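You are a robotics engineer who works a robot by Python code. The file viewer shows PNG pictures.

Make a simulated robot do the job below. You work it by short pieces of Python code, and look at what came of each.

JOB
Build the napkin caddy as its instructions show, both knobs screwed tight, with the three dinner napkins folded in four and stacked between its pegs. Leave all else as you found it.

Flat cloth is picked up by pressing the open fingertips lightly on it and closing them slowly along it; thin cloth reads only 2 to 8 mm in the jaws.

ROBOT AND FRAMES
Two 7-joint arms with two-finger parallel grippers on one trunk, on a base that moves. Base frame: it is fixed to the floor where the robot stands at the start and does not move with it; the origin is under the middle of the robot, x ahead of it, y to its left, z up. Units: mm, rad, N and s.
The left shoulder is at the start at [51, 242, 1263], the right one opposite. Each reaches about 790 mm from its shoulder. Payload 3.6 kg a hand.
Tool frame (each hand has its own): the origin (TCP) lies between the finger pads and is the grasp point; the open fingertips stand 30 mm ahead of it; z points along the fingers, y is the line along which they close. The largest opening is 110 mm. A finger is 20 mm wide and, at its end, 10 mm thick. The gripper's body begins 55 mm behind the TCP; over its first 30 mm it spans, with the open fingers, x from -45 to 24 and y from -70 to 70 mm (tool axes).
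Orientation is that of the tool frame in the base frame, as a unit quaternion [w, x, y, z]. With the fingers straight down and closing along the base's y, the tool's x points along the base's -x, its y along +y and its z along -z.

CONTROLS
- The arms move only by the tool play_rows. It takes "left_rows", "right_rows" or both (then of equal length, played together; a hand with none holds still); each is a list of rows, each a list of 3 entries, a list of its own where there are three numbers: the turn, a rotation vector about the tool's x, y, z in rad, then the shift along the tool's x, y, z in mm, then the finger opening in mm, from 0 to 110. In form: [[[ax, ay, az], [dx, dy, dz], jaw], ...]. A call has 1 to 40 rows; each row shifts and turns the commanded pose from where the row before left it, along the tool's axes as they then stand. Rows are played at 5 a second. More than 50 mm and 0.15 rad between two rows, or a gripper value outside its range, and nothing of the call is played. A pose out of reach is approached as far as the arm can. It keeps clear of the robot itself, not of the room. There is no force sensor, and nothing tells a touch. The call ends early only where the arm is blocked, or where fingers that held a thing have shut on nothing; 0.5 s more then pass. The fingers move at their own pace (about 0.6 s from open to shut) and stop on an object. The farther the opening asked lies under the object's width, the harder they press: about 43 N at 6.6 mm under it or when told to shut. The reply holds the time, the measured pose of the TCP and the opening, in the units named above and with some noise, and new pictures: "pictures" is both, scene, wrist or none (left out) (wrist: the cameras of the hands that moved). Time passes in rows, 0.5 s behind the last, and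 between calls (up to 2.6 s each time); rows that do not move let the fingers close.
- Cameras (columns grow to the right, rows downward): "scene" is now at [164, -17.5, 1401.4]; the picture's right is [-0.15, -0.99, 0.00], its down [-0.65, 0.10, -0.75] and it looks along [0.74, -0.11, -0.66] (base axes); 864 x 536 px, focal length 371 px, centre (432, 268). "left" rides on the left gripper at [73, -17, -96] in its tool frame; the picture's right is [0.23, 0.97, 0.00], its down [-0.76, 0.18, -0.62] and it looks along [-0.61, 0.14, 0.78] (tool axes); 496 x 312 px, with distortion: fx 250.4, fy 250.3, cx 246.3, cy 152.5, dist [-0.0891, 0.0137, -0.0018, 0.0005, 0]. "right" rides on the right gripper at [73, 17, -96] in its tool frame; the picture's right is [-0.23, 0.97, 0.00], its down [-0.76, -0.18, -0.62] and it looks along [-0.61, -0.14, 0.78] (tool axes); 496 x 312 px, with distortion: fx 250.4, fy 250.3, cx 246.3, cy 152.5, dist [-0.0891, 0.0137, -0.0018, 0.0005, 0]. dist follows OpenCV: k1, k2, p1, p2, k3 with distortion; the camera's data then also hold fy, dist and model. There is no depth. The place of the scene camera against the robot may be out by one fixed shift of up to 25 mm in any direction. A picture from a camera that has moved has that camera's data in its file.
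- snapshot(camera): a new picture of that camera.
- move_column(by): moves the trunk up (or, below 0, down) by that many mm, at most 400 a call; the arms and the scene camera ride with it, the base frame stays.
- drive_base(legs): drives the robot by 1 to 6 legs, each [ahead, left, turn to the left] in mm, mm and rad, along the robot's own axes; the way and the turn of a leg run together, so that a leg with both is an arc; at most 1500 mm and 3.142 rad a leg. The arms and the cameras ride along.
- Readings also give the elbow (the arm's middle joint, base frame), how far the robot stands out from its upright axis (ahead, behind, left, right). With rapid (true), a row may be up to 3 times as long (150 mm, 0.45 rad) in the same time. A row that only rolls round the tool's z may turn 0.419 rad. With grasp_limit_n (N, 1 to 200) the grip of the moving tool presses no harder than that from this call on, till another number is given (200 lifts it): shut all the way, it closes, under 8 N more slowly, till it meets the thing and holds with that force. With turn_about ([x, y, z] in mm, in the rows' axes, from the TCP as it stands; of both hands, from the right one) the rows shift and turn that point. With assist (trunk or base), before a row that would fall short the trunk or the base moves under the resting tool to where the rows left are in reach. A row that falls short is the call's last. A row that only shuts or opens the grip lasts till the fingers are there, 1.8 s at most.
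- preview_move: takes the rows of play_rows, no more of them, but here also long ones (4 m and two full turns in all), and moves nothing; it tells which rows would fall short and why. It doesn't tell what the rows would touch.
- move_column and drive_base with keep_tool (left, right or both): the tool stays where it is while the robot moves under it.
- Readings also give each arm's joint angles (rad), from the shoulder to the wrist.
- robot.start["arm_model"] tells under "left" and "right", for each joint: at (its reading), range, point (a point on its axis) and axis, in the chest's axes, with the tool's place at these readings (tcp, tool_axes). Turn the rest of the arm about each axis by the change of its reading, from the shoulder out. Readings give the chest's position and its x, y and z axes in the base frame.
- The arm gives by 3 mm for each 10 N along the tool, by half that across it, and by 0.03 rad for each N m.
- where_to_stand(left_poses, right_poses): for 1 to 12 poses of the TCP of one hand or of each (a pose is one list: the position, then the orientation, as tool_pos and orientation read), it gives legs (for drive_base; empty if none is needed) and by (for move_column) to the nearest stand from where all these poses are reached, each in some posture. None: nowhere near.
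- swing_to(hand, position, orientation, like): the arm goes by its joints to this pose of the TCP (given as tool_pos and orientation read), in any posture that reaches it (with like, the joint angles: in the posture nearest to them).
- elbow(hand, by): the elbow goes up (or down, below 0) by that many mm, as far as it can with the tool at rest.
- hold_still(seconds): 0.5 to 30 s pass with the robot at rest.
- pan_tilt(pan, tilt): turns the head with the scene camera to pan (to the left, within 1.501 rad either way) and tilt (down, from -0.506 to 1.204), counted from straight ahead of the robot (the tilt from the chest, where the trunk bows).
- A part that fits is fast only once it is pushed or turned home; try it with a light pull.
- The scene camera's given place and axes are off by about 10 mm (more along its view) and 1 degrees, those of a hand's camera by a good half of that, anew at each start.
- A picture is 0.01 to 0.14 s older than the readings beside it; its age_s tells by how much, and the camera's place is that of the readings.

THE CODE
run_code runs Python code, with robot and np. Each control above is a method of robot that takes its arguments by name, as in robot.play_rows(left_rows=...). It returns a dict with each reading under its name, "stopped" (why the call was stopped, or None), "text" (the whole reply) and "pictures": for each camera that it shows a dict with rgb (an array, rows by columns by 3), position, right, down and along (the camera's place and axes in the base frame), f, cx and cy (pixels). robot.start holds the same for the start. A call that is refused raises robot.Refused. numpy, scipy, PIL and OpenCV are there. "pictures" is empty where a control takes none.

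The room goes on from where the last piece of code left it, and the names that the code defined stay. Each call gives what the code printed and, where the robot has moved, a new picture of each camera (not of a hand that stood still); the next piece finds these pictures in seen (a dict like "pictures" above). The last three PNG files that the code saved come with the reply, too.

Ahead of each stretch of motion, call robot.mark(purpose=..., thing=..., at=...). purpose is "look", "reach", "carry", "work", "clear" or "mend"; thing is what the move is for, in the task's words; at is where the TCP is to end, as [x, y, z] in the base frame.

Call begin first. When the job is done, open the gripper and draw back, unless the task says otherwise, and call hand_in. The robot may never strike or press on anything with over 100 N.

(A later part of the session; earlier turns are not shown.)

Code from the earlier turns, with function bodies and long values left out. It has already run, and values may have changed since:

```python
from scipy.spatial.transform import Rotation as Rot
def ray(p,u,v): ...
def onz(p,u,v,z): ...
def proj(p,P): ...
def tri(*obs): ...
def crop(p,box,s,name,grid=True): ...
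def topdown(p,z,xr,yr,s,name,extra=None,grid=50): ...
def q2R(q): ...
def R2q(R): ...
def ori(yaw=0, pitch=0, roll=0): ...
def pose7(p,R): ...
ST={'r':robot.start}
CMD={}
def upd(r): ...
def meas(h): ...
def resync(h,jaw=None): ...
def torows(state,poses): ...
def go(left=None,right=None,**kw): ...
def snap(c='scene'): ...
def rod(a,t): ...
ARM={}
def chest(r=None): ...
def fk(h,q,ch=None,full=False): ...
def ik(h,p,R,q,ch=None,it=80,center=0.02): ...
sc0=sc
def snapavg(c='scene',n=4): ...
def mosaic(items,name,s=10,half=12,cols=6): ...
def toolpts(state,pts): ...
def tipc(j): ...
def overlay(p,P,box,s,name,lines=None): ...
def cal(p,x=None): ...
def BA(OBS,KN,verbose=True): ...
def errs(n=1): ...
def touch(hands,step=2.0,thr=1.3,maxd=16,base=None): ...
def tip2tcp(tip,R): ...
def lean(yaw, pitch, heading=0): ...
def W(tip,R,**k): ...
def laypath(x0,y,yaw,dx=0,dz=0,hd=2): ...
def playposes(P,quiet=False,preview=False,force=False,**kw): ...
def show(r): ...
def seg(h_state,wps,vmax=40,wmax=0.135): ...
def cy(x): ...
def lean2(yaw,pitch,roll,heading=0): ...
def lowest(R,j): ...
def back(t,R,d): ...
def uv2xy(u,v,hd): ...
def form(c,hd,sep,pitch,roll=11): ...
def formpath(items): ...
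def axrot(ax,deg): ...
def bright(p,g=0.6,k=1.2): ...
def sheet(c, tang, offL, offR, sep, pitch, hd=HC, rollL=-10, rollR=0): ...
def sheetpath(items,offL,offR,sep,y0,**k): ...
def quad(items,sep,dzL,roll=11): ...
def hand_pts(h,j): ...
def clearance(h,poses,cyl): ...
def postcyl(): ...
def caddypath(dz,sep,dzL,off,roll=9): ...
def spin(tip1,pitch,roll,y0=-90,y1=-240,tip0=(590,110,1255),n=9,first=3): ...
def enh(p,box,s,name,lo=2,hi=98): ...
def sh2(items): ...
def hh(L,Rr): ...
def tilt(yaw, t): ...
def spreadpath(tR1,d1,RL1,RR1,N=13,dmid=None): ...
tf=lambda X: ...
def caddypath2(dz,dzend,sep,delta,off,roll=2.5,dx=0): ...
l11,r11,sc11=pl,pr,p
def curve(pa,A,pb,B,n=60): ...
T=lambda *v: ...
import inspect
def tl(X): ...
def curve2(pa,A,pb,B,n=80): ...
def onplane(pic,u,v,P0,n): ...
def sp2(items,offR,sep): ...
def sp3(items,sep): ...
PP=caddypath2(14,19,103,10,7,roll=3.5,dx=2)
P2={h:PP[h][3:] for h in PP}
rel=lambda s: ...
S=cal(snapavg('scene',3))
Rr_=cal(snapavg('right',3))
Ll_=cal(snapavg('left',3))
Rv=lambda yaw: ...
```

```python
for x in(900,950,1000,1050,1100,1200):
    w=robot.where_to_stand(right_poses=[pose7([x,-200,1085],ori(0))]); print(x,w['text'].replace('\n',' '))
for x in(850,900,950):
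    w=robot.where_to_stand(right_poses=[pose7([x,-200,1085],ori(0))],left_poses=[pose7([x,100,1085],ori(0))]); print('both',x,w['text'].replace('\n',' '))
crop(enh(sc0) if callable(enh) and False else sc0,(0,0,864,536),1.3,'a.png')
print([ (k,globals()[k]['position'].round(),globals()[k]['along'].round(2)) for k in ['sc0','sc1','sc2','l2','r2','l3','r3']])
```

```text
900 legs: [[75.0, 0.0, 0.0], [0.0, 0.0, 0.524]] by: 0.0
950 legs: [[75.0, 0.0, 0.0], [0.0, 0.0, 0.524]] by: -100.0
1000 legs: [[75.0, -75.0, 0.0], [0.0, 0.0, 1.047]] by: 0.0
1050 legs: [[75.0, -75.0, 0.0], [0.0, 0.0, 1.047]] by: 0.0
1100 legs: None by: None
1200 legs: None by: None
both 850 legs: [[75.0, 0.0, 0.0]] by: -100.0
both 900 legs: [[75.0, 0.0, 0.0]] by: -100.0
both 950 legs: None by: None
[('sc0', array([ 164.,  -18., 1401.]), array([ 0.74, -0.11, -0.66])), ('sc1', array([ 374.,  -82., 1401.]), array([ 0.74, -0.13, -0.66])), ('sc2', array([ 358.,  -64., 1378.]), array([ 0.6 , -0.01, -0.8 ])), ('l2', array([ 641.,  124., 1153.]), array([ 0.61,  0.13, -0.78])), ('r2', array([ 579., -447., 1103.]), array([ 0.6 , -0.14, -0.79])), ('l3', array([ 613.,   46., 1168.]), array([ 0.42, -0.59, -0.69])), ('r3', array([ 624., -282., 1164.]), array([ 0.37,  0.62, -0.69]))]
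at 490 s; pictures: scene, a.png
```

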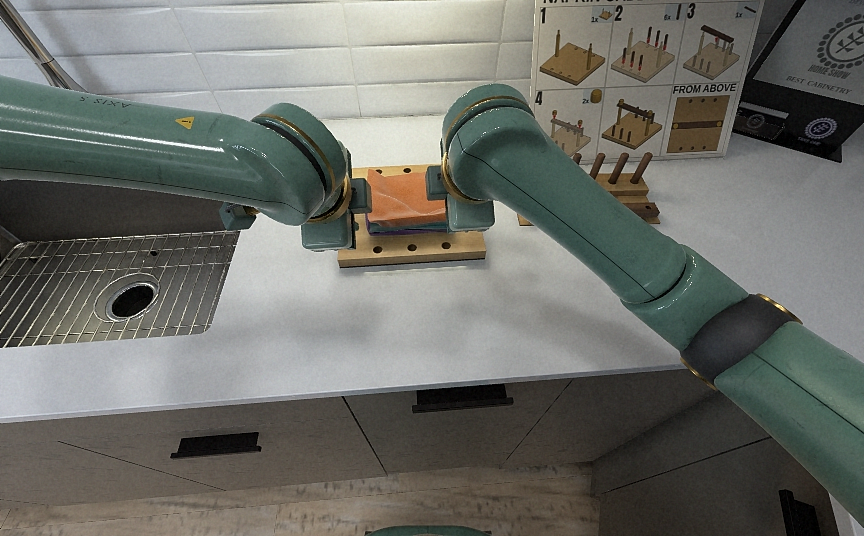

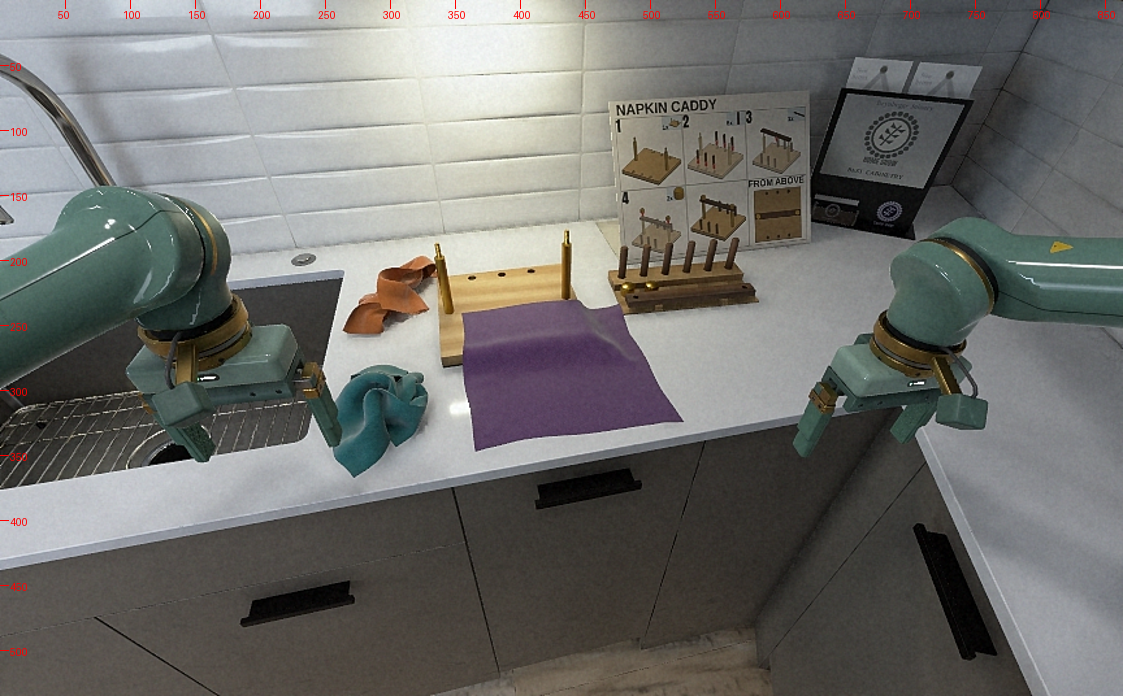

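```python
def chest_at(bx,by,psi):
    Rz=Rot.from_euler('z',psi).as_matrix(); Ry=Rot.from_euler('y',0.0879).as_matrix()
    return np.array([bx,by,0])+Rz@np.array([29.8,1.7,1263.6]),Rz@Ry
print(chest(),ARM['right']['rng'])
T={'peg1':[895,-255,1040],'peg1lo':[895,-255,990],'peg6':[895,-460,1040],'RL':[935,18,1040],'RLlo':[935,18,985],'RR':[939,-91,985],'FL':[738,6,985],'FR':[744,-103,1040],'knob1':[860,-257,975],'postL':[835,55,1110],'postLlo':[835,55,1080],'postR':[848,-144,1110],'bar':[823,-358,955],'barC':[841,-44,1090]}
q0=np.array(ST['r']['right_joint angles'])
for st_ in[(271,0,.45),(271,0,.38),(266,10,.45)]:
    ch=chest_at(*st_); print(st_,'shoulder',fk('right',q0,ch,True)[2][1].round())
    for k,v in T.items():
        q,e,ea,el=ik('right',v,ori(3 if 'bar' not in k else 93),[1.4,.3,-1.2,1.2,2.2,-2.2,1.5 if 'bar' not in k else 0],ch)
        print('  ',k,round(e,1),round(ea,3),q.round(2),el.round())
```

```text
(array([ 240.9,  -62. , 1263.6]), array([[ 1.  ,  0.02,  0.09],
       [-0.02,  1.  , -0.  ],
       [-0.09, -0.  ,  1.  ]])) [[-1.15  2.97]
 [-0.4   2.57]
 [-2.57  2.57]
 [ 0.03  2.51]
 [-2.86  2.86]
 [-2.86  2.86]
 [-3.    3.  ]]
(271, 0, 0.45) shoulder [ 420. -195. 1262.]
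   peg1 0.0 0.0 [ 1.25  1.27 -1.14  1.49  2.08 -1.95  1.23] [ 648. -406. 1226.]
   peg1lo 0.0 0.0 [ 1.07  1.23 -1.05  1.46  1.96 -1.82  1.16] [ 647. -402. 1203.]
   peg6 0.0 0.0 [ 1.02  1.45 -0.93  1.08  2.1  -1.87  0.59] [ 606. -446. 1240.]
   RL 0.0 0.0 [ 1.47  0.5  -1.27  0.97  1.98 -2.02  1.5 ] [ 729. -185. 1216.]
   RLlo 0.0 0.0 [ 1.34  0.47 -1.17  0.91  1.82 -1.93  1.41] [ 722. -178. 1181.]
   RR 0.0 0.0 [ 1.28  0.77 -1.18  1.14  1.89 -1.91  1.34] [ 713. -272. 1183.]
   FL 0.0 0.0 [ 1.41  0.81 -1.55  1.95  1.92 -1.79  2.1 ] [ 716. -281. 1206.]
   FR 0.0 0.0 [ 1.47  1.18 -1.47  2.15  2.08 -1.88  1.96] [ 669. -383. 1238.]
   knob1 0.0 0.0 [ 0.95  1.32 -1.03  1.63  1.93 -1.73  1.2 ] [ 627. -423. 1208.]
   postL 0.0 0.0 [ 1.75  0.61 -1.59  1.46  2.29 -1.97  1.9 ] [ 731. -215. 1286.]
   postLlo 0.0 0.0 [ 1.66  0.61 -1.55  1.47  2.2  -1.94  1.89] [ 732. -216. 1264.]
   postR 0.0 0.0 [ 1.71  1.16 -1.52  1.73  2.3  -2.05  1.67] [ 676. -375. 1271.]
   bar 0.0 0.0 [ 0.72  1.58 -1.02  1.65  1.95 -1.4  -0.7 ] [ 578. -465. 1255.]
   barC 0.0 0.0 [ 1.65  0.9  -1.51  1.66  2.23 -1.99  0.25] [ 714. -303. 1263.]
(271, 0, 0.38) shoulder [ 406. -205. 1262.]
   peg1 0.0 0.0 [ 1.33  1.14 -1.2   1.42  2.07 -1.97  1.23] [ 646. -402. 1222.]
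   peg1lo 0.0 0.0 [ 1.15  1.1  -1.1   1.39  1.95 -1.87  1.16] [ 643. -397. 1194.]
   peg6 0.0 0.0 [ 1.12  1.31 -0.92  1.01  2.03 -1.97  0.63] [ 606. -443. 1224.]
   RL 0.0 0.0 [ 1.47  0.34 -1.2   0.8   1.91 -2.04  1.42] [ 713. -167. 1215.]
   RLlo 0.0 0.0 [ 1.36  0.3  -1.13  0.74  1.75 -1.93  1.32] [ 705. -158. 1184.]
   RR 0.0 0.0 [ 1.31  0.63 -1.17  1.02  1.86 -1.93  1.29] [ 703. -259. 1181.]
   FL 0.0 0.0 [ 1.43  0.71 -1.57  1.87  1.92 -1.79  2.06] [ 704. -280. 1205.]
   FR 0.0 0.0 [ 1.52  1.07 -1.52  2.08  2.08 -1.87  1.94] [ 664. -381. 1240.]
   knob1 0.0 0.0 [ 1.05  1.2  -1.08  1.56  1.92 -1.8   1.21] [ 623. -420. 1195.]
   postL 0.0 0.0 [ 1.73  0.49 -1.56  1.36  2.28 -1.99  1.86] [ 718. -209. 1283.]
   postLlo 0.0 0.0 [ 1.65  0.49 -1.53  1.37  2.2  -1.96  1.85] [ 719. -210. 1261.]
   postR 0.0 0.0 [ 1.72  1.03 -1.54  1.66  2.29 -2.03  1.64] [ 671. -371. 1275.]
   bar 0.0 0.0 [ 0.76  1.45 -0.95  1.6   1.92 -1.55 -0.65] [ 568. -470. 1224.]
   barC 0.0 0.0 [ 1.66  0.78 -1.51  1.58  2.23 -1.99  0.22] [ 705. -299. 1263.]
(266, 10, 0.45) shoulder [ 415. -185. 1262.]
   peg1 0.0 0.0 [ 1.24  1.27 -1.13  1.46  2.08 -1.95  1.2 ] [ 643. -397. 1226.]
   peg1lo 0.0 0.0 [ 1.06  1.23 -1.04  1.43  1.96 -1.83  1.12] [ 641. -393. 1203.]
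   peg6 0.0 0.0 [ 1.03  1.42 -0.91  1.    2.08 -1.89  0.55] [ 607. -431. 1236.]
   RL 0.0 0.0 [ 1.46  0.52 -1.26  0.96  1.98 -2.02  1.47] [ 724. -180. 1216.]
   RLlo 0.0 0.0 [ 1.34  0.48 -1.16  0.91  1.82 -1.93  1.39] [ 717. -173. 1181.]
   RR 0.0 0.0 [ 1.28  0.77 -1.16  1.12  1.89 -1.91  1.3 ] [ 707. -264. 1183.]
   FL 0.0 0.0 [ 1.4   0.84 -1.54  1.95  1.91 -1.8   2.07] [ 707. -280. 1205.]
   FR 0.0 0.0 [ 1.45  1.21 -1.44  2.14  2.08 -1.89  1.93] [ 659. -380. 1237.]
   knob1 0.0 0.0 [ 0.95  1.32 -1.01  1.59  1.94 -1.73  1.16] [ 621. -414. 1208.]
   postL 0.0 0.0 [ 1.75  0.63 -1.59  1.47  2.29 -1.97  1.88] [ 726. -213. 1285.]
   postLlo 0.0 0.0 [ 1.66  0.64 -1.55  1.47  2.2  -1.94  1.87] [ 727. -213. 1263.]
   postR 0.0 0.0 [ 1.7   1.17 -1.5   1.72  2.29 -2.06  1.64] [ 668. -369. 1270.]
   bar 0.0 0.0 [ 0.72  1.58 -1.02  1.61  1.96 -1.4  -0.75] [ 573. -455. 1254.]
   barC 0.0 0.0 [ 1.65  0.92 -1.5   1.66  2.23 -2.    0.22] [ 706. -300. 1262.]
at 490 s; pictures: none, as the robot has not moved
```

```python
Rw=[dict(p=[728,-150,1075],R=lean2(65,24,0,3),j=24,n=4),dict(p=[745,-205,1085],R=lean2(30,10,0,3),j=26,n=5),dict(p=[770,-245,1080],R=ori(1),j=26,n=4)]
print(clearance('right',seg(CMD['right'],Rw),postcyl()),hh([dict(d=[0,0,0])],Rw))
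print('sheet foot',onz(seen['scene'] if False else cal(sc11),527,163,910),onz(cal(sc11),726,157,910))
go(right=Rw,preview=True)
```

```text
(np.float64(77.1), 0, [848.0, -144.0]) [63, 69, 78, 85, 90, 97, 104, 113, 125, 138, 152, 161, 172]
sheet foot [ 983.05 -280.85  910.  ] [ 993.96 -696.56  910.  ]
every row is in reach
at 490 s; pictures: scene
```

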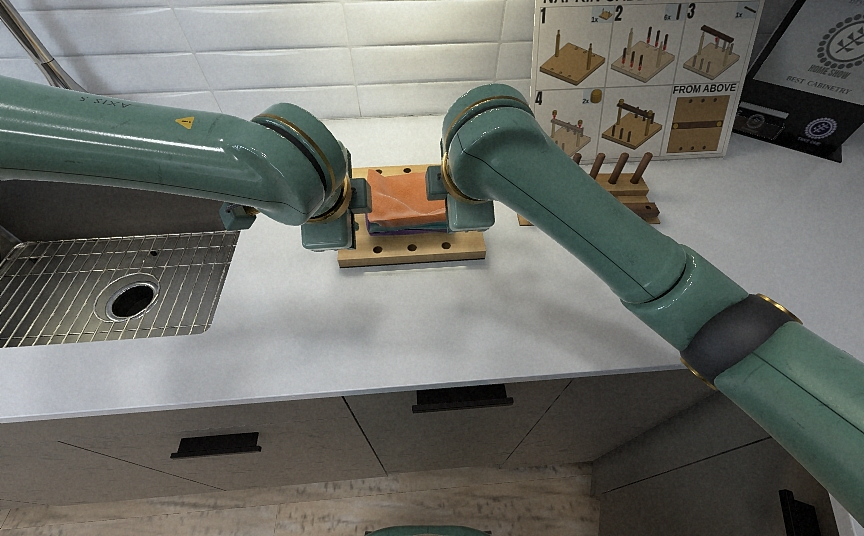

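```python
robot.mark(purpose='reach',thing='peg',at=[770.,-245.,1080.])
r=go(right=Rw)
sA=cal(snapavg('scene',4)); rA=cal(snapavg('right',3))
crop(rA,(0,0,496,312),2.4,'r.png'); crop(sA,(320,110,520,290),5,'s2.png')
```

```text
left [ 706.8   30.9 1050.4] open 21.6 err [1.  0.1 0.2] ang 0.006 q [1.752, 0.541, -1.866, 2.032, 1.347, -1.538, 0.585] elb [547.2, 311.8, 1280.1]
right [ 772.1 -244.2 1080.9] open 24.6 err [2.1 0.8 0.9] ang 0.003 q [1.374, 0.396, -1.025, 1.267, 2.091, -2.414, 1.618] elb [545.0, -405.9, 1193.1]
t 493.6 stopped None
at 494 s; pictures: scene, right, r.png, s2.png
```

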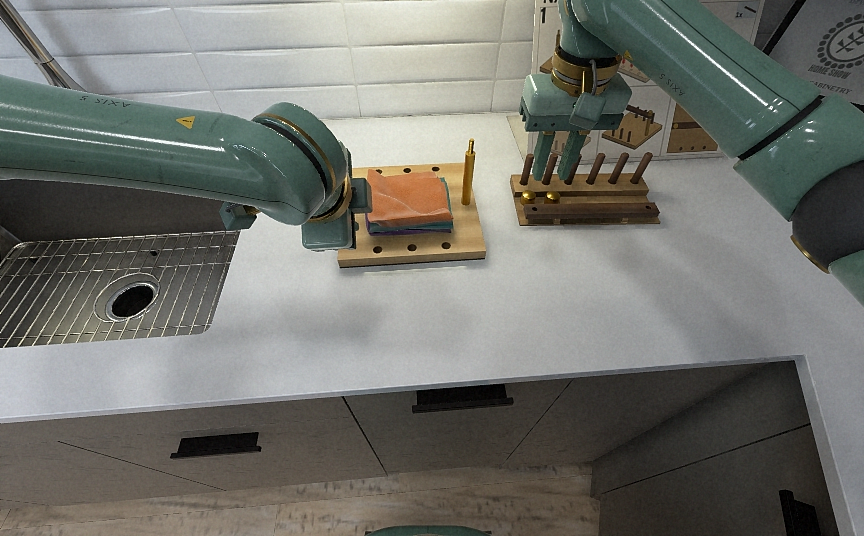

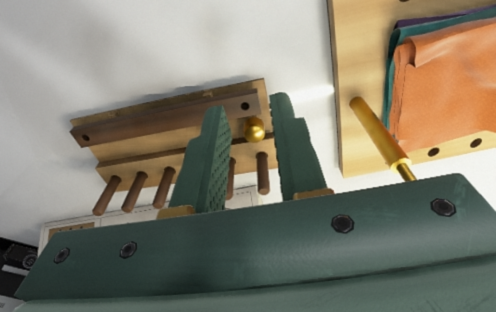

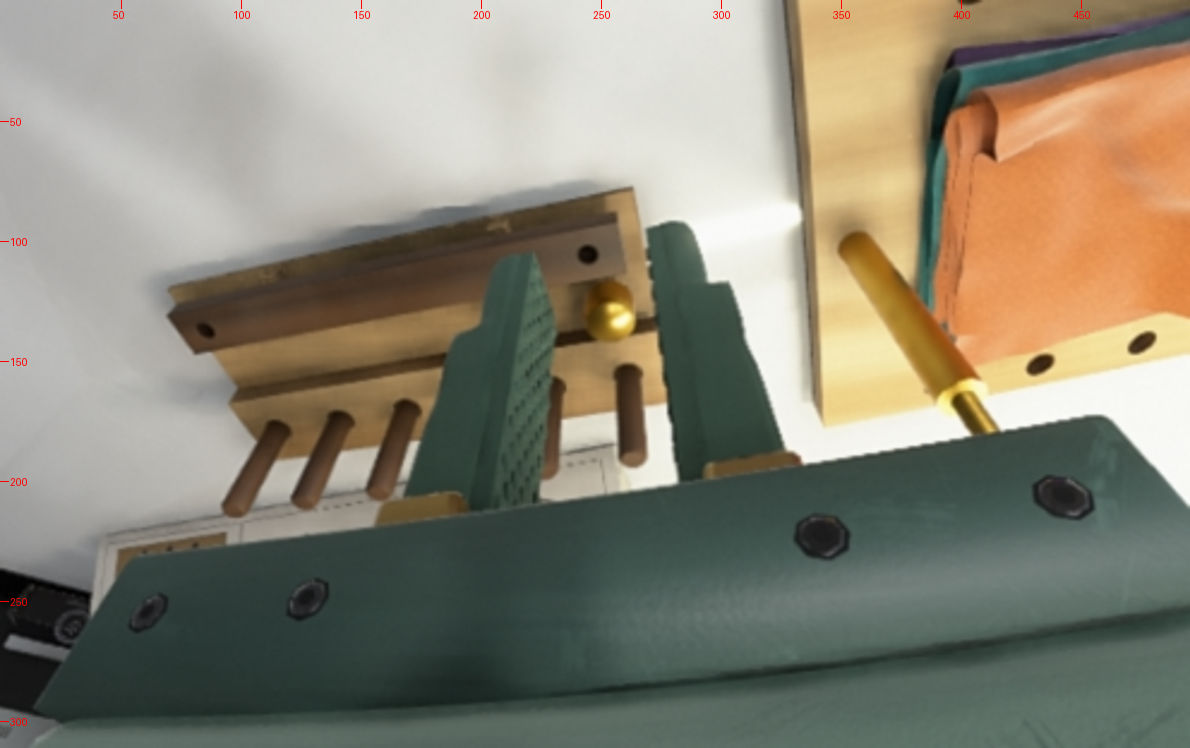

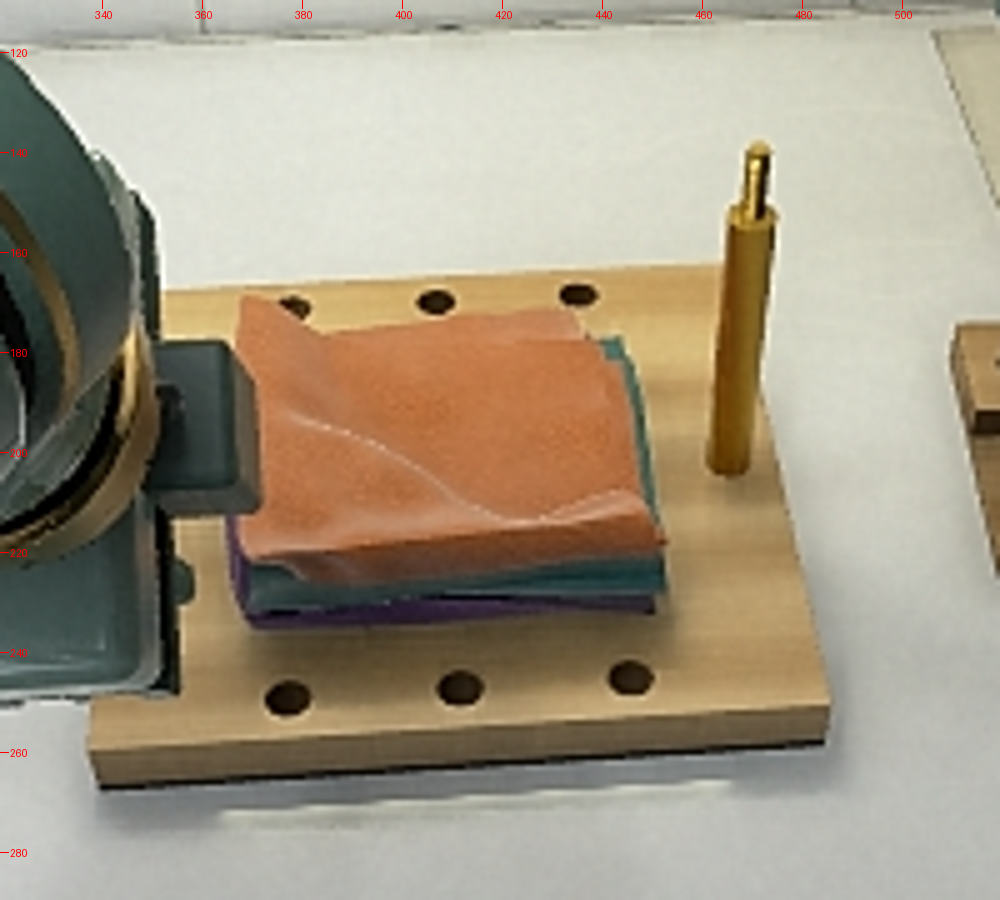

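```python
robot.mark(purpose='reach',thing='peg',at=[770.,-245.,1080.])
r=upd(robot.drive_base(legs=[[68,53,0.446]],keep_tool='right'))
print(r['text']); 
resync('left'); print(errs())
```

```text
time_s: 497.9
left_tool_pos: [674.7, 294.7, 1050.8]
left_orientation: [0.179, 0.501, 0.811, 0.243]
left_opening: 21.6
left_joint angles: [1.751, 0.541, -1.866, 2.03, 1.346, -1.538, 0.585]
left_elbow: [413.0, 483.1, 1280.0]
right_tool_pos: [766.3, -251.8, 1080.8]
right_orientation: [0.002, -0.005, 1.0, -0.003]
right_opening: 24.6
right_joint angles: [1.0, 1.518, -0.864, 2.046, 2.222, -2.0, 1.585]
right_elbow: [571.1, -464.2, 1253.9]
trunk travel left (down, up): [-378.0, 385.0]
robot x, y, heading: [261.3, 5.2, 0.414]
stands out: [530.0, 320.0, 450.0, 620.0]
chest position: [290.8, 15.1, 1264.1]
chest axes: [[0.9107, 0.4038, -0.0871], [-0.4053, 0.9142, 0.0002], [0.0798, 0.0351, 0.9962]]
head pan, tilt: [-0.002, 0.932]
{'left': array([0., 0., 0.]), 'right': array([-3.7, -6.8,  0.8])}
at 498 s; pictures: scene, right, left
```

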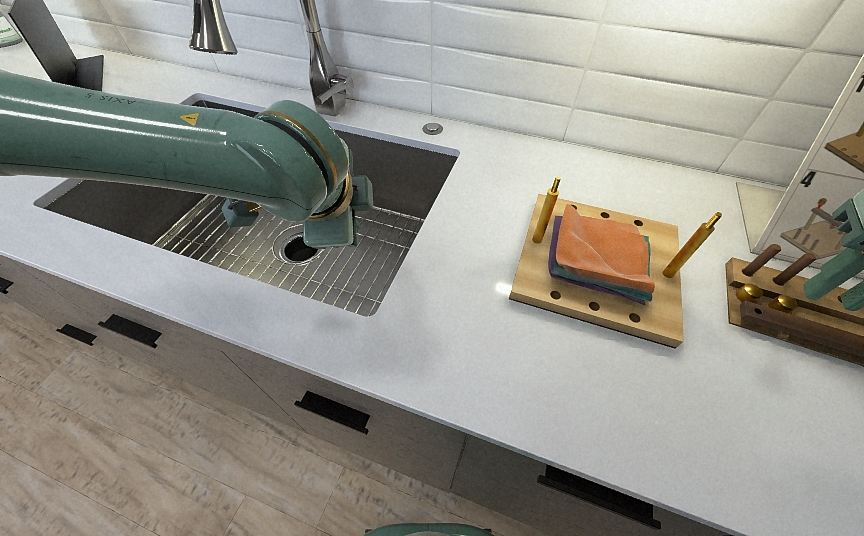

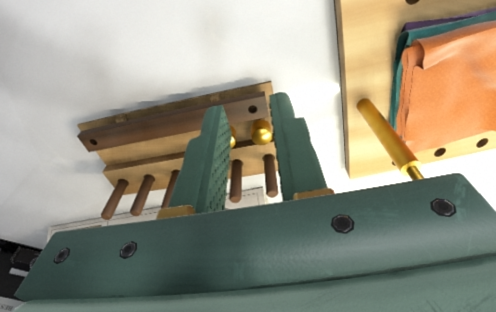

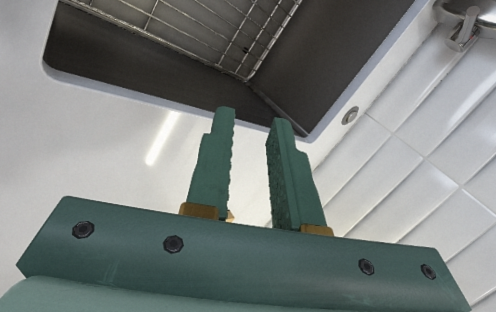

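```python
resync('right')
robot.mark(purpose='look',thing='pegs and caddy',at=list(map(float,meas('right')[0])))
r=upd(robot.pan_tilt(pan=-0.6,tilt=0.85))
sB=cal(snapavg('scene',4)); rB=cal(snapavg('right',4))
crop(rB,(70,70,300,230),5,'r.png'); crop(sB,(200,130,700,330),2.4,'s2.png'); crop(rA,(60,70,290,230),5,'a.png')
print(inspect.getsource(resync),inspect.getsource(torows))
```

```text
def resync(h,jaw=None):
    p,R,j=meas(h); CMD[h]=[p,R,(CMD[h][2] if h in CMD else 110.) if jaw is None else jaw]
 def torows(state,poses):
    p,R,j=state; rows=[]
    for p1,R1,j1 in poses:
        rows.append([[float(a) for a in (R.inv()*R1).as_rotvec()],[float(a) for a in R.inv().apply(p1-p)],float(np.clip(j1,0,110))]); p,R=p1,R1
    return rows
at 499 s; pictures: scene, r.png, s2.png, a.png
```

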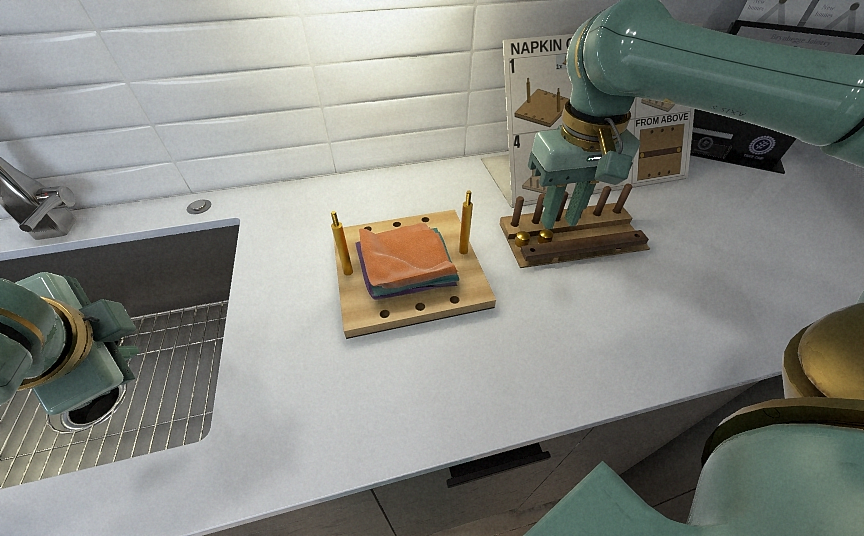

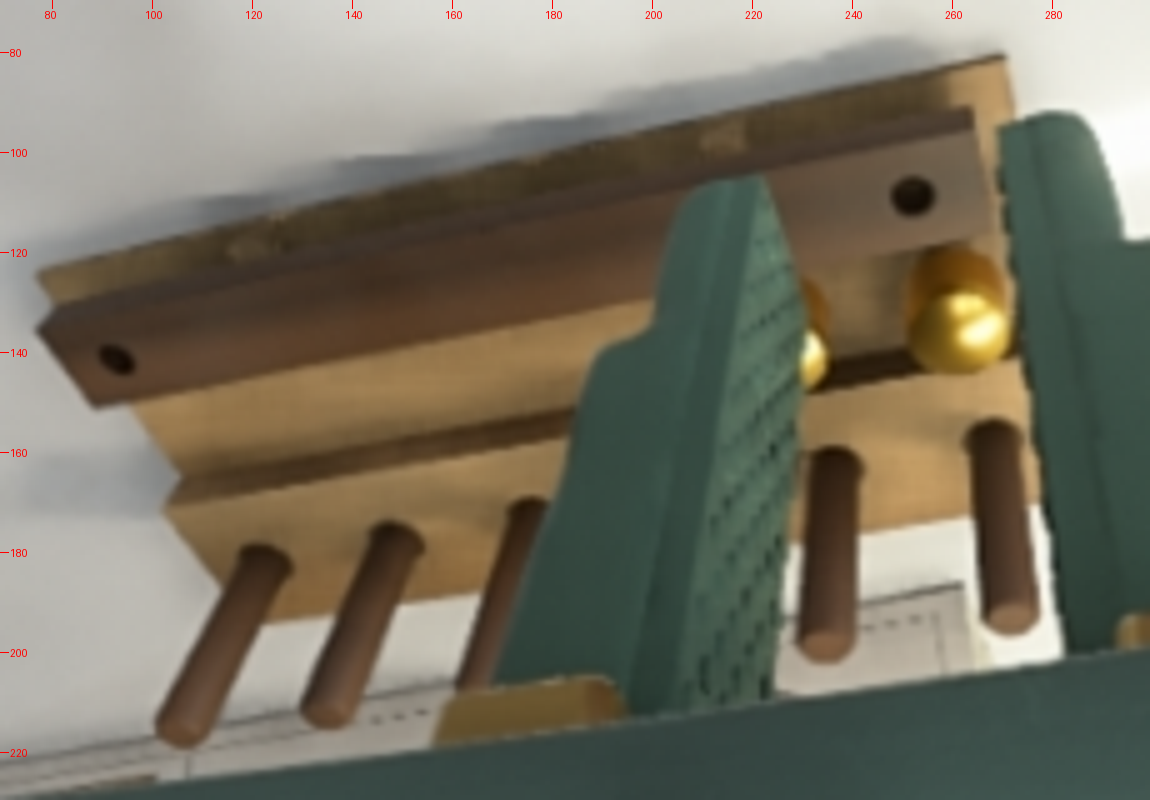

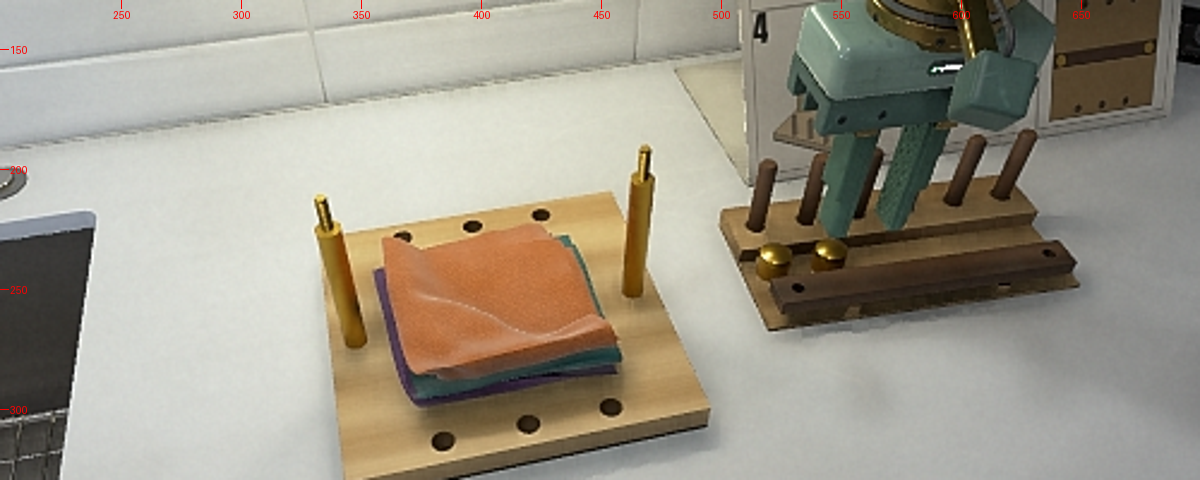

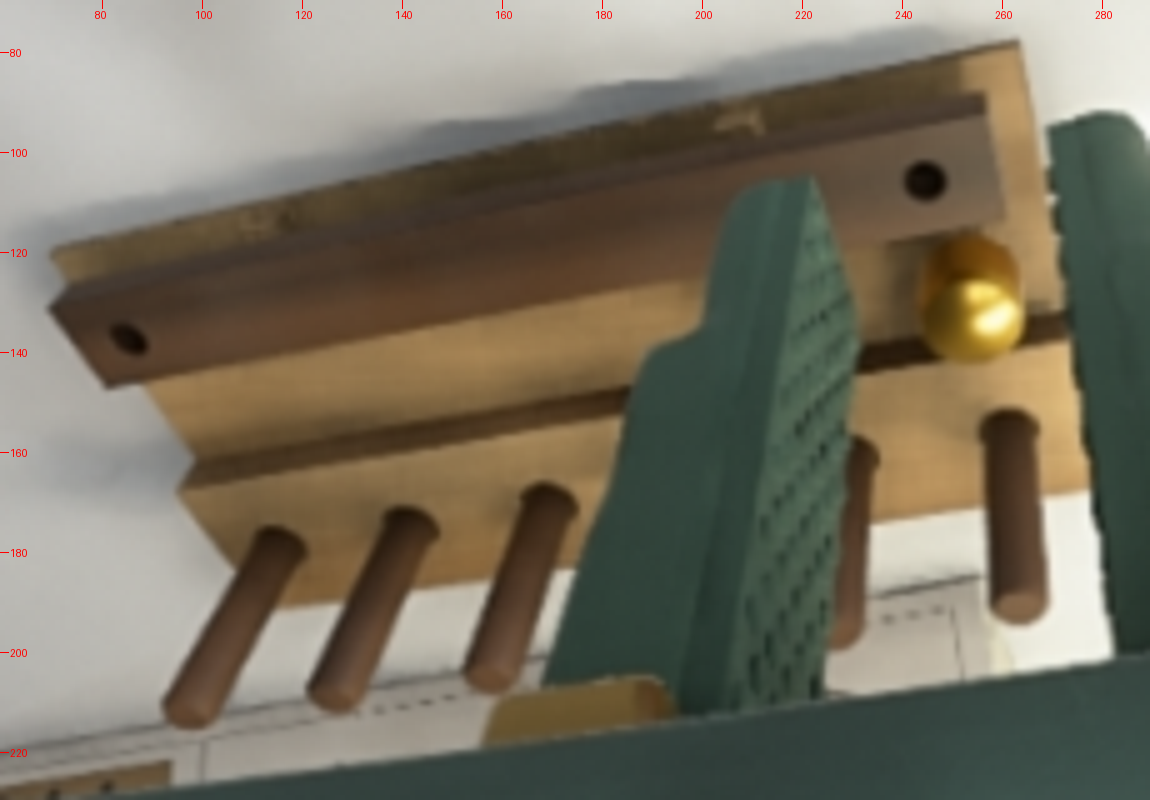

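```python
obs={'p1':((271.3,192.2),(519.2,197.3)),'p5':((134.6,211.2),(607,187)),'p6':((105.6,215),(628,184.8)),'bh1':((251.6,108.5),(531.7,249.2)),'bh2':((92.8,141.2),(636.2,234.5)),'k1':((261,136),(521.5,235)),'p1foot':((267.8,157.3),(514.7,223.2)),'p6foot':((122,182),(617,210))}
for k,(a,b) in obs.items(): print(k,tri((rB,*a),(sB,*b)))
mosaic([(rB,*a,k) for k,(a,b) in obs.items()]+[(sB,*b,k) for k,(a,b) in obs.items()],'m.png',s=7,half=11,cols=8)
for k,uv in {'FL':(383.8,313),'FM':(419.3,305.8),'FR':(453.7,298.8),'RM':(396.3,223.3),'RR':(424.8,218.7)}.items(): print(k,onz(sB,*uv,932))
for k,uv in {'RR':(439.5,152),'RM':(482,143)}.items(): print(k,onz(rB,*uv,932))
```

```text
p1 (array([ 906.7, -256.9,  984.1]), [0.1, 0.1])
p5 (array([ 920.1, -438.5,  973.1]), [1.1, 1.1])
p6 (array([ 900.8, -463.1,  989.4]), [1.6, 1.6])
bh1 (array([ 829.8, -262.9,  927.8]), [0.1, 0.1])
bh2 (array([ 829.1, -464.2,  930.4]), [2.0, 2.0])
k1 (array([ 871.2, -259.8,  924.4]), [0.3, 0.3])
p1foot (array([ 904. , -257.5,  926. ]), [0.4, 0.4])
p6foot (array([ 916.7, -481.1,  914.3]), [1.4, 1.4])
FL [739.19   6.08 932.  ]
FM [742.44 -48.35 932.  ]
FR [ 745.74 -102.78  932.  ]
RM [937.91 -37.12 932.  ]
RR [940.97 -91.64 932.  ]
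RR [938.   -37.69 932.  ]
RM [934.8   17.05 932.  ]
at 499 s; pictures: m.png
```

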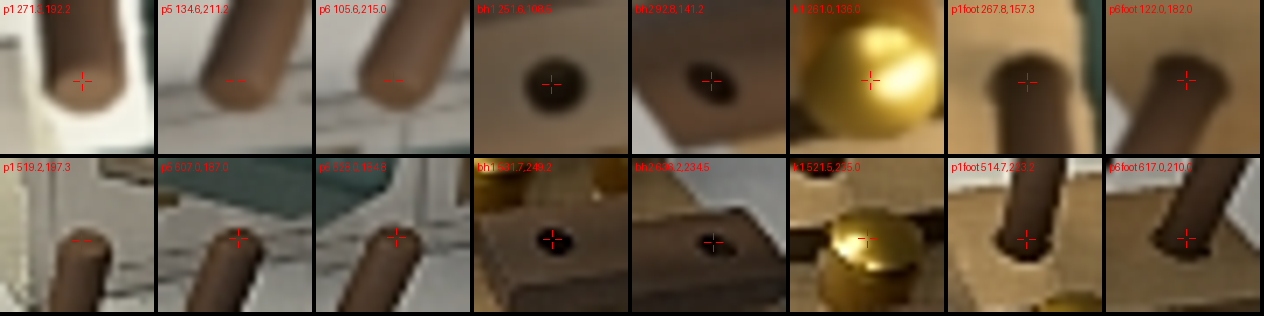

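```python
print('sheet TL',tri((sB,502.5,39.5),(cal(sc0),468,77.5)),'BL',onz(sB,512,205,910))
robot.mark(purpose='reach',thing='peg',at=[895.,-256.,1045.])
r=go(right=[dict(p=[840,-254,1068],R=ori(0.5),j=28,n=3),dict(p=[893,-256,1048],R=ori(0.5),j=28,n=3)])
rC=cal(snapavg('right',4)); sC=cal(snapavg('scene',3))
crop(rC,(0,0,496,230),2.4,'r.png')
```

```text
sheet TL (array([1115.1, -266.4, 1174. ]), [1.3, 1.3]) BL [ 975.74 -279.57  910.  ]
left [ 674.7  294.6 1050.9] open 21.6 err [ 0.  -0.1  0.1] ang 0.000 q [1.751, 0.539, -1.866, 2.03, 1.346, -1.538, 0.585] elb [413.1, 483.1, 1280.9]
right [ 892.6 -255.6 1047.9] open 27.6 err [-0.4  0.4 -0.1] ang 0.005 q [1.091, 1.147, -0.846, 1.438, 2.066, -2.154, 1.346] elb [642.0, -394.3, 1199.0]
t 501.1 stopped None
at 501 s; pictures: scene, right, r.png
```

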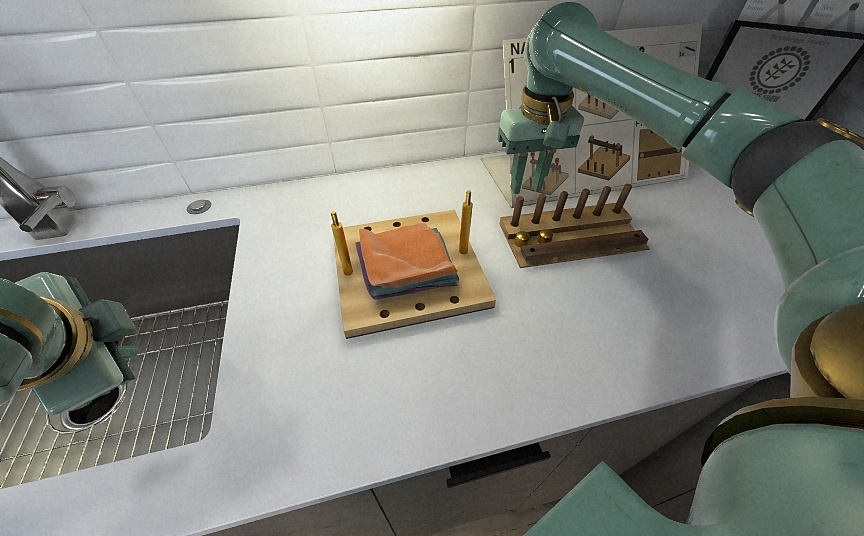

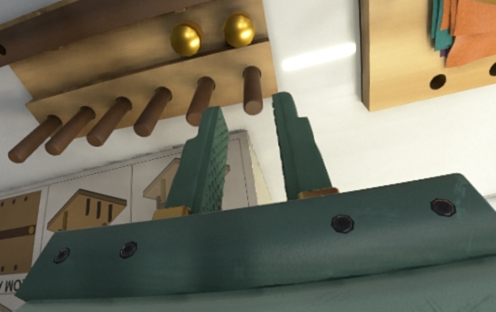

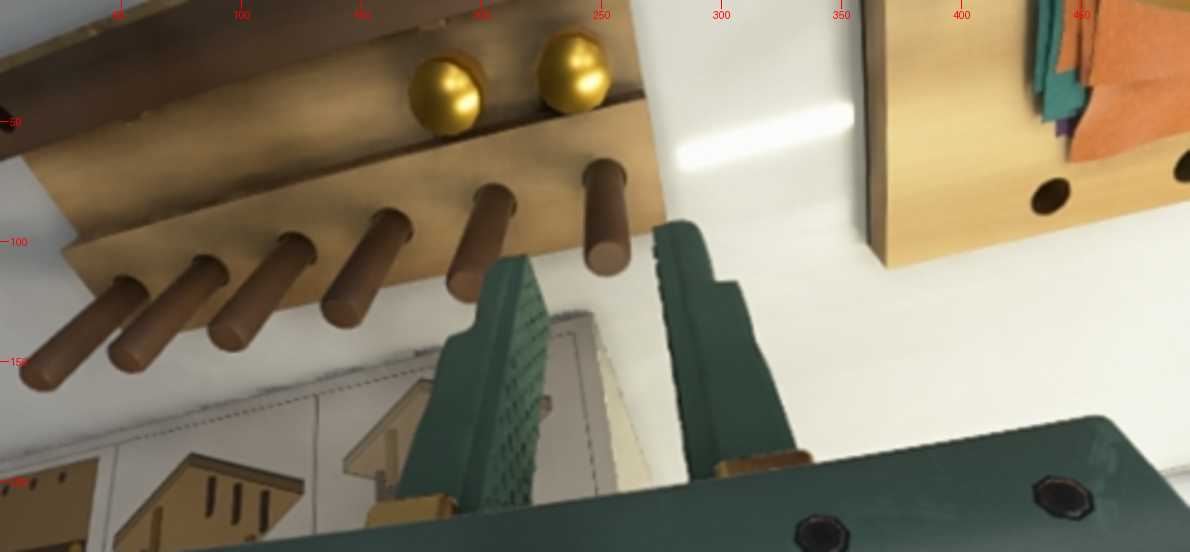

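```python
crop(rC,(0,10,280,170),4.3,'r.png')
crop(sC,(490,170,660,275),7,'s2.png')
```

```text
at 501 s; pictures: r.png, s2.png
```

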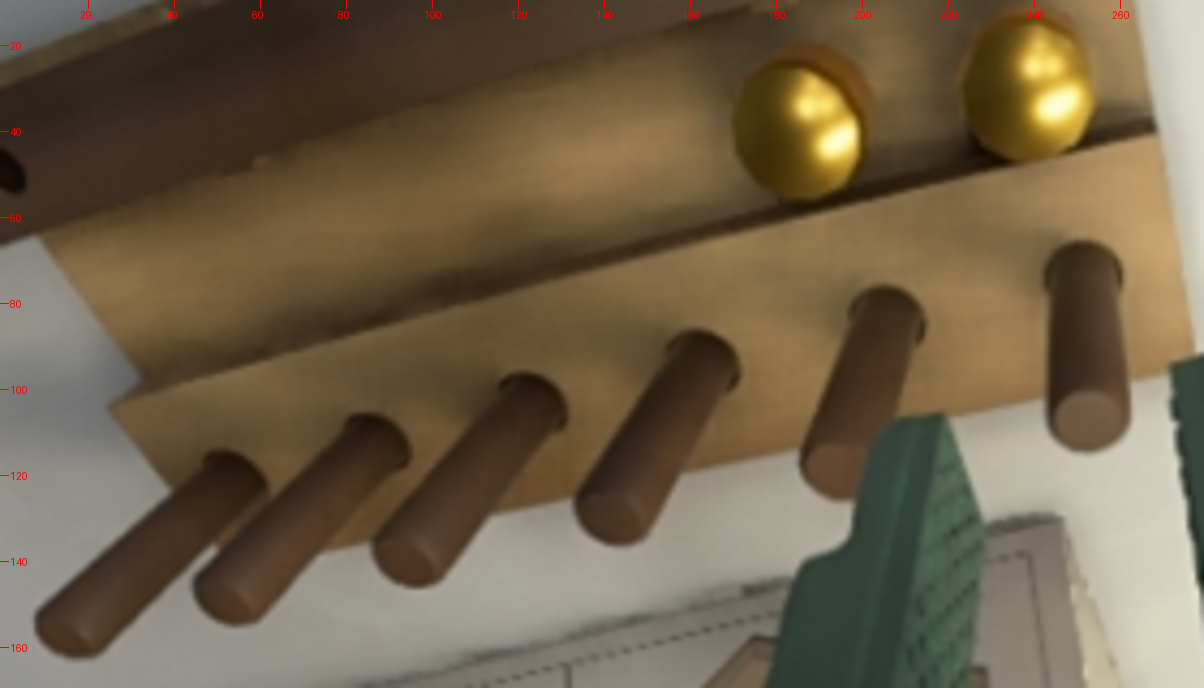

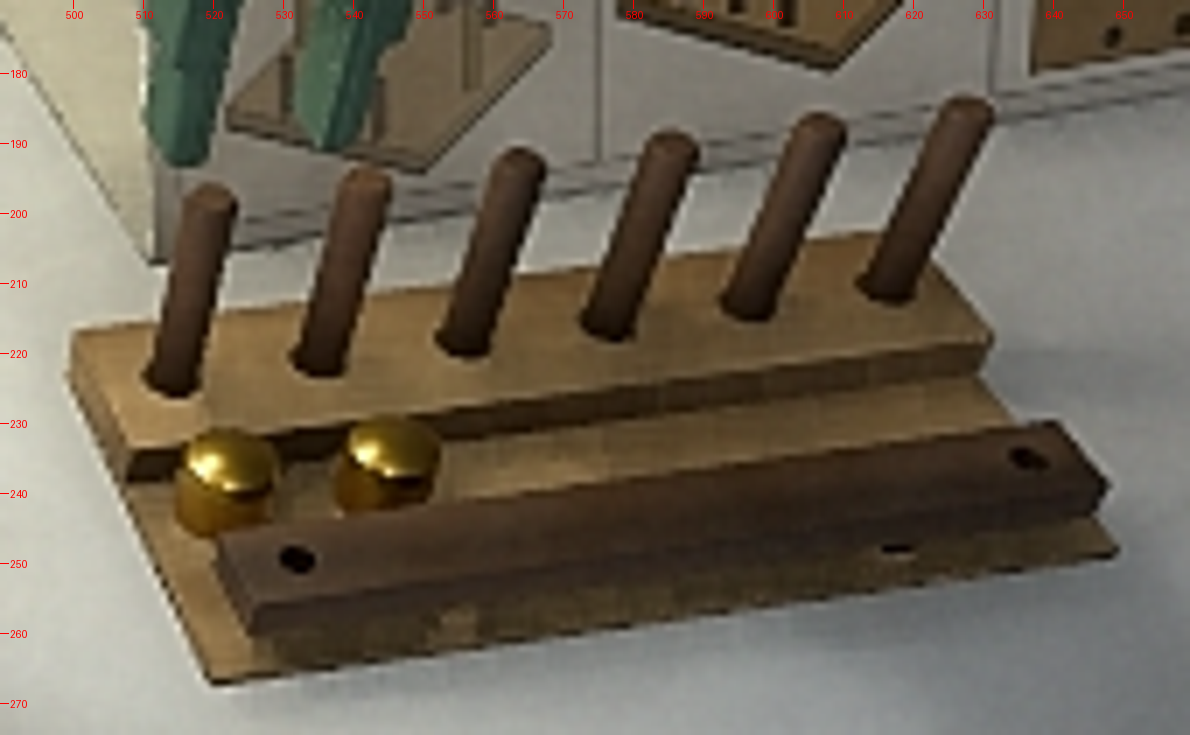

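```python
tops=[(251.7,106.5),(194.5,118),(141.5,129.5),(94.2,140),(52.3,148.6),(15.3,156.5)]
feet=[(250.9,73.5),(205.3,83.5),(162.3,93.5),(122.6,102.7),(86,112),(52.5,120.5)]
stops=[(519.3,197.3),(541.3,195),(563.3,192.3),(585,190),(606.2,187.4),(627.4,185)]
for i,b in {0:(271.3,192.2),1:(234.2,198),4:(134.6,211.2),5:(105.6,215)}.items(): print('top',i,tri((rC,*tops[i]),(rB,*b)),tri((rC,*tops[i]),(sC,*stops[i])))
for i,b in {0:(267.8,157.3),1:(235.5,162.5),4:(148,178),5:(122,182)}.items(): print('foot',i,tri((rC,*feet[i]),(rB,*b)))
print('knob',tri((rC,238,30.5),(rB,261,135.5)),tri((rC,238,30.5),(sC,521.5,235)),tri((rC,184.3,39),(sC,545.3,233.3)))
print('RR hole',tri((rC,436.8,80.8),(sC,424.8,218.7)),onz(rC,436.8,80.8,932))
for i in range(6): print(onz(rC,*tops[i],993),onz(rC,*feet[i],931))
```

```text
top 0 (array([ 904.5, -256.5,  986.2]), [0.1, 0.1]) (array([ 904.9, -256.5,  985.4]), [0.0, 0.0])
top 1 (array([ 904.3, -298.5,  987.1]), [0.5, 0.5]) (array([ 906.2, -299.1,  983.4]), [0.3, 0.3])
top 4 (array([ 905. , -425.7,  987.1]), [0.1, 0.1]) (array([ 904.6, -424.3,  986. ]), [1.7, 1.7])
top 5 (array([ 904.5, -467.1,  987.9]), [0.2, 0.2]) (array([ 903.9, -465.8,  986.5]), [1.8, 1.8])
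foot 0 (array([ 903.7, -256.9,  927. ]), [0.3, 0.3])
foot 1 (array([ 904.1, -299.6,  926.2]), [0.6, 0.6])
foot 4 (array([ 903.3, -425.2,  930.2]), [0.7, 0.7])
foot 5 (array([ 903. , -467.1,  930.7]), [0.3, 0.3])
knob (array([ 865.7, -259. ,  930.7]), [0.2, 0.2]) (array([ 866.5, -258.2,  928.9]), [0.8, 0.8]) (array([ 862.6, -302.2,  929.3]), [0.6, 0.6])
RR hole (array([942.1, -92. , 931. ]), [0.1, 0.1]) [941.4  -92.85 932.  ]
[ 900.96 -255.69  993.  ] [ 902.17 -256.25  931.  ]
[ 901.08 -295.78  993.  ] [ 902.26 -297.61  931.  ]
[ 901.6  -336.75  993.  ] [ 902.5  -339.41  931.  ]
[ 902.08 -377.79  993.  ] [ 902.35 -381.12  931.  ]
[ 901.76 -418.41  993.  ] [ 902.73 -423.61  931.  ]
[ 901.62 -459.2   993.  ] [ 902.83 -466.43  931.  ]
at 501 s; pictures: none, as the robot has not moved
```

```python
PEG=[np.array([904.5,-256.5-42.13*i]) for i in range(6)]
RP=ori(0.5)
robot.mark(purpose='reach',thing='peg 1',at=[904.5,-256.5,994.])
r=go(right=[dict(p=[904.5,-256.7,1030],R=RP,j=26,n=2),dict(p=[904.7,-256.7,994],j=25,n=3)])
rD=cal(snapavg('right',3)); crop(rD,(170,50,330,190),6,'r.png')
print(tri((rD,0,0),(rC,0,0))[0] if False else proj(rD,np.array([[904.5,-256.5,987],[904,-256.7,928]])))
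```

```text
left [ 674.9  294.8 1050.7] open 21.6 err [ 0.2  0.1 -0.1] ang 0.000 q [1.751, 0.541, -1.866, 2.03, 1.346, -1.538, 0.585] elb [412.9, 482.9, 1280.0]
right [ 904.1 -257.1  994. ] open 24.6 err [-0.6 -0.4  0. ] ang 0.007 q [0.995, 1.084, -0.831, 1.337, 1.918, -2.004, 1.203] elb [644.0, -382.9, 1177.0]
t 503.2 stopped None
[[250.34 139.01]
 [249.79  88.  ]]
at 503 s; pictures: scene, right, r.png
```

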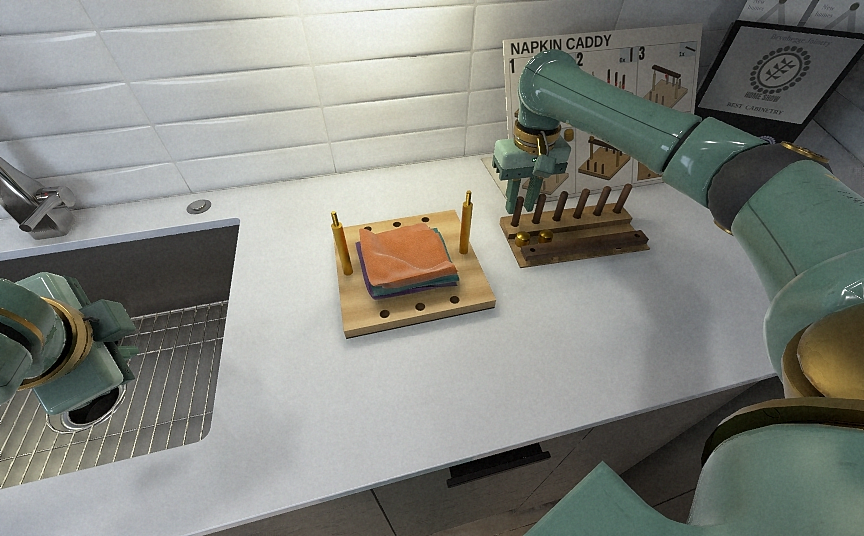

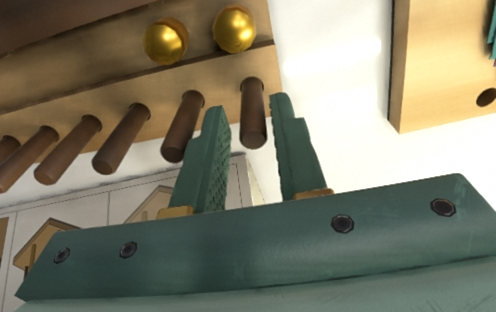

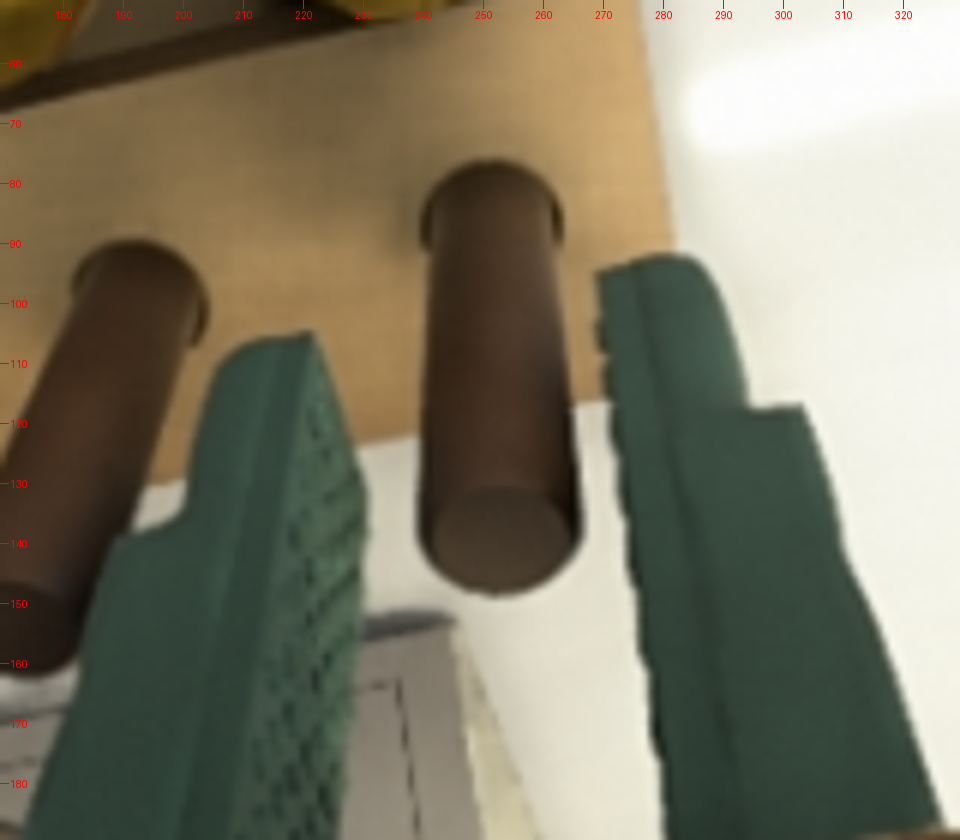

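```python
st=meas('right')
print(proj(rD,toolpts(st,[(0,0,7),(0,0,66),(0,1,7)])))
robot.mark(purpose='reach',thing='peg 1',at=[904.5,-255.3,994.])
r=go(right=[dict(d=[0.3,1.6,0],j=18,n=1),dict(j=0,n=1)])
rE=cal(snapavg('right',3)); crop(rE,(170,50,330,190),6,'r.png')
```

```text
[[248.89 138.51]
 [248.74  87.8 ]
 [250.89 138.14]]
left [ 674.9  294.7 1050.7] open 21.6 err [ 0.2  0.  -0.1] ang 0.000 q [1.751, 0.541, -1.866, 2.03, 1.346, -1.538, 0.585] elb [412.9, 482.9, 1280.0]
right [ 904.4 -255.3  993.8] open 12.7 err [-0.6 -0.2 -0.2] ang 0.007 q [0.997, 1.08, -0.833, 1.335, 1.918, -2.005, 1.208] elb [645.1, -382.0, 1176.0]
t 503.9 stopped None
at 504 s; pictures: scene, right, r.png
```

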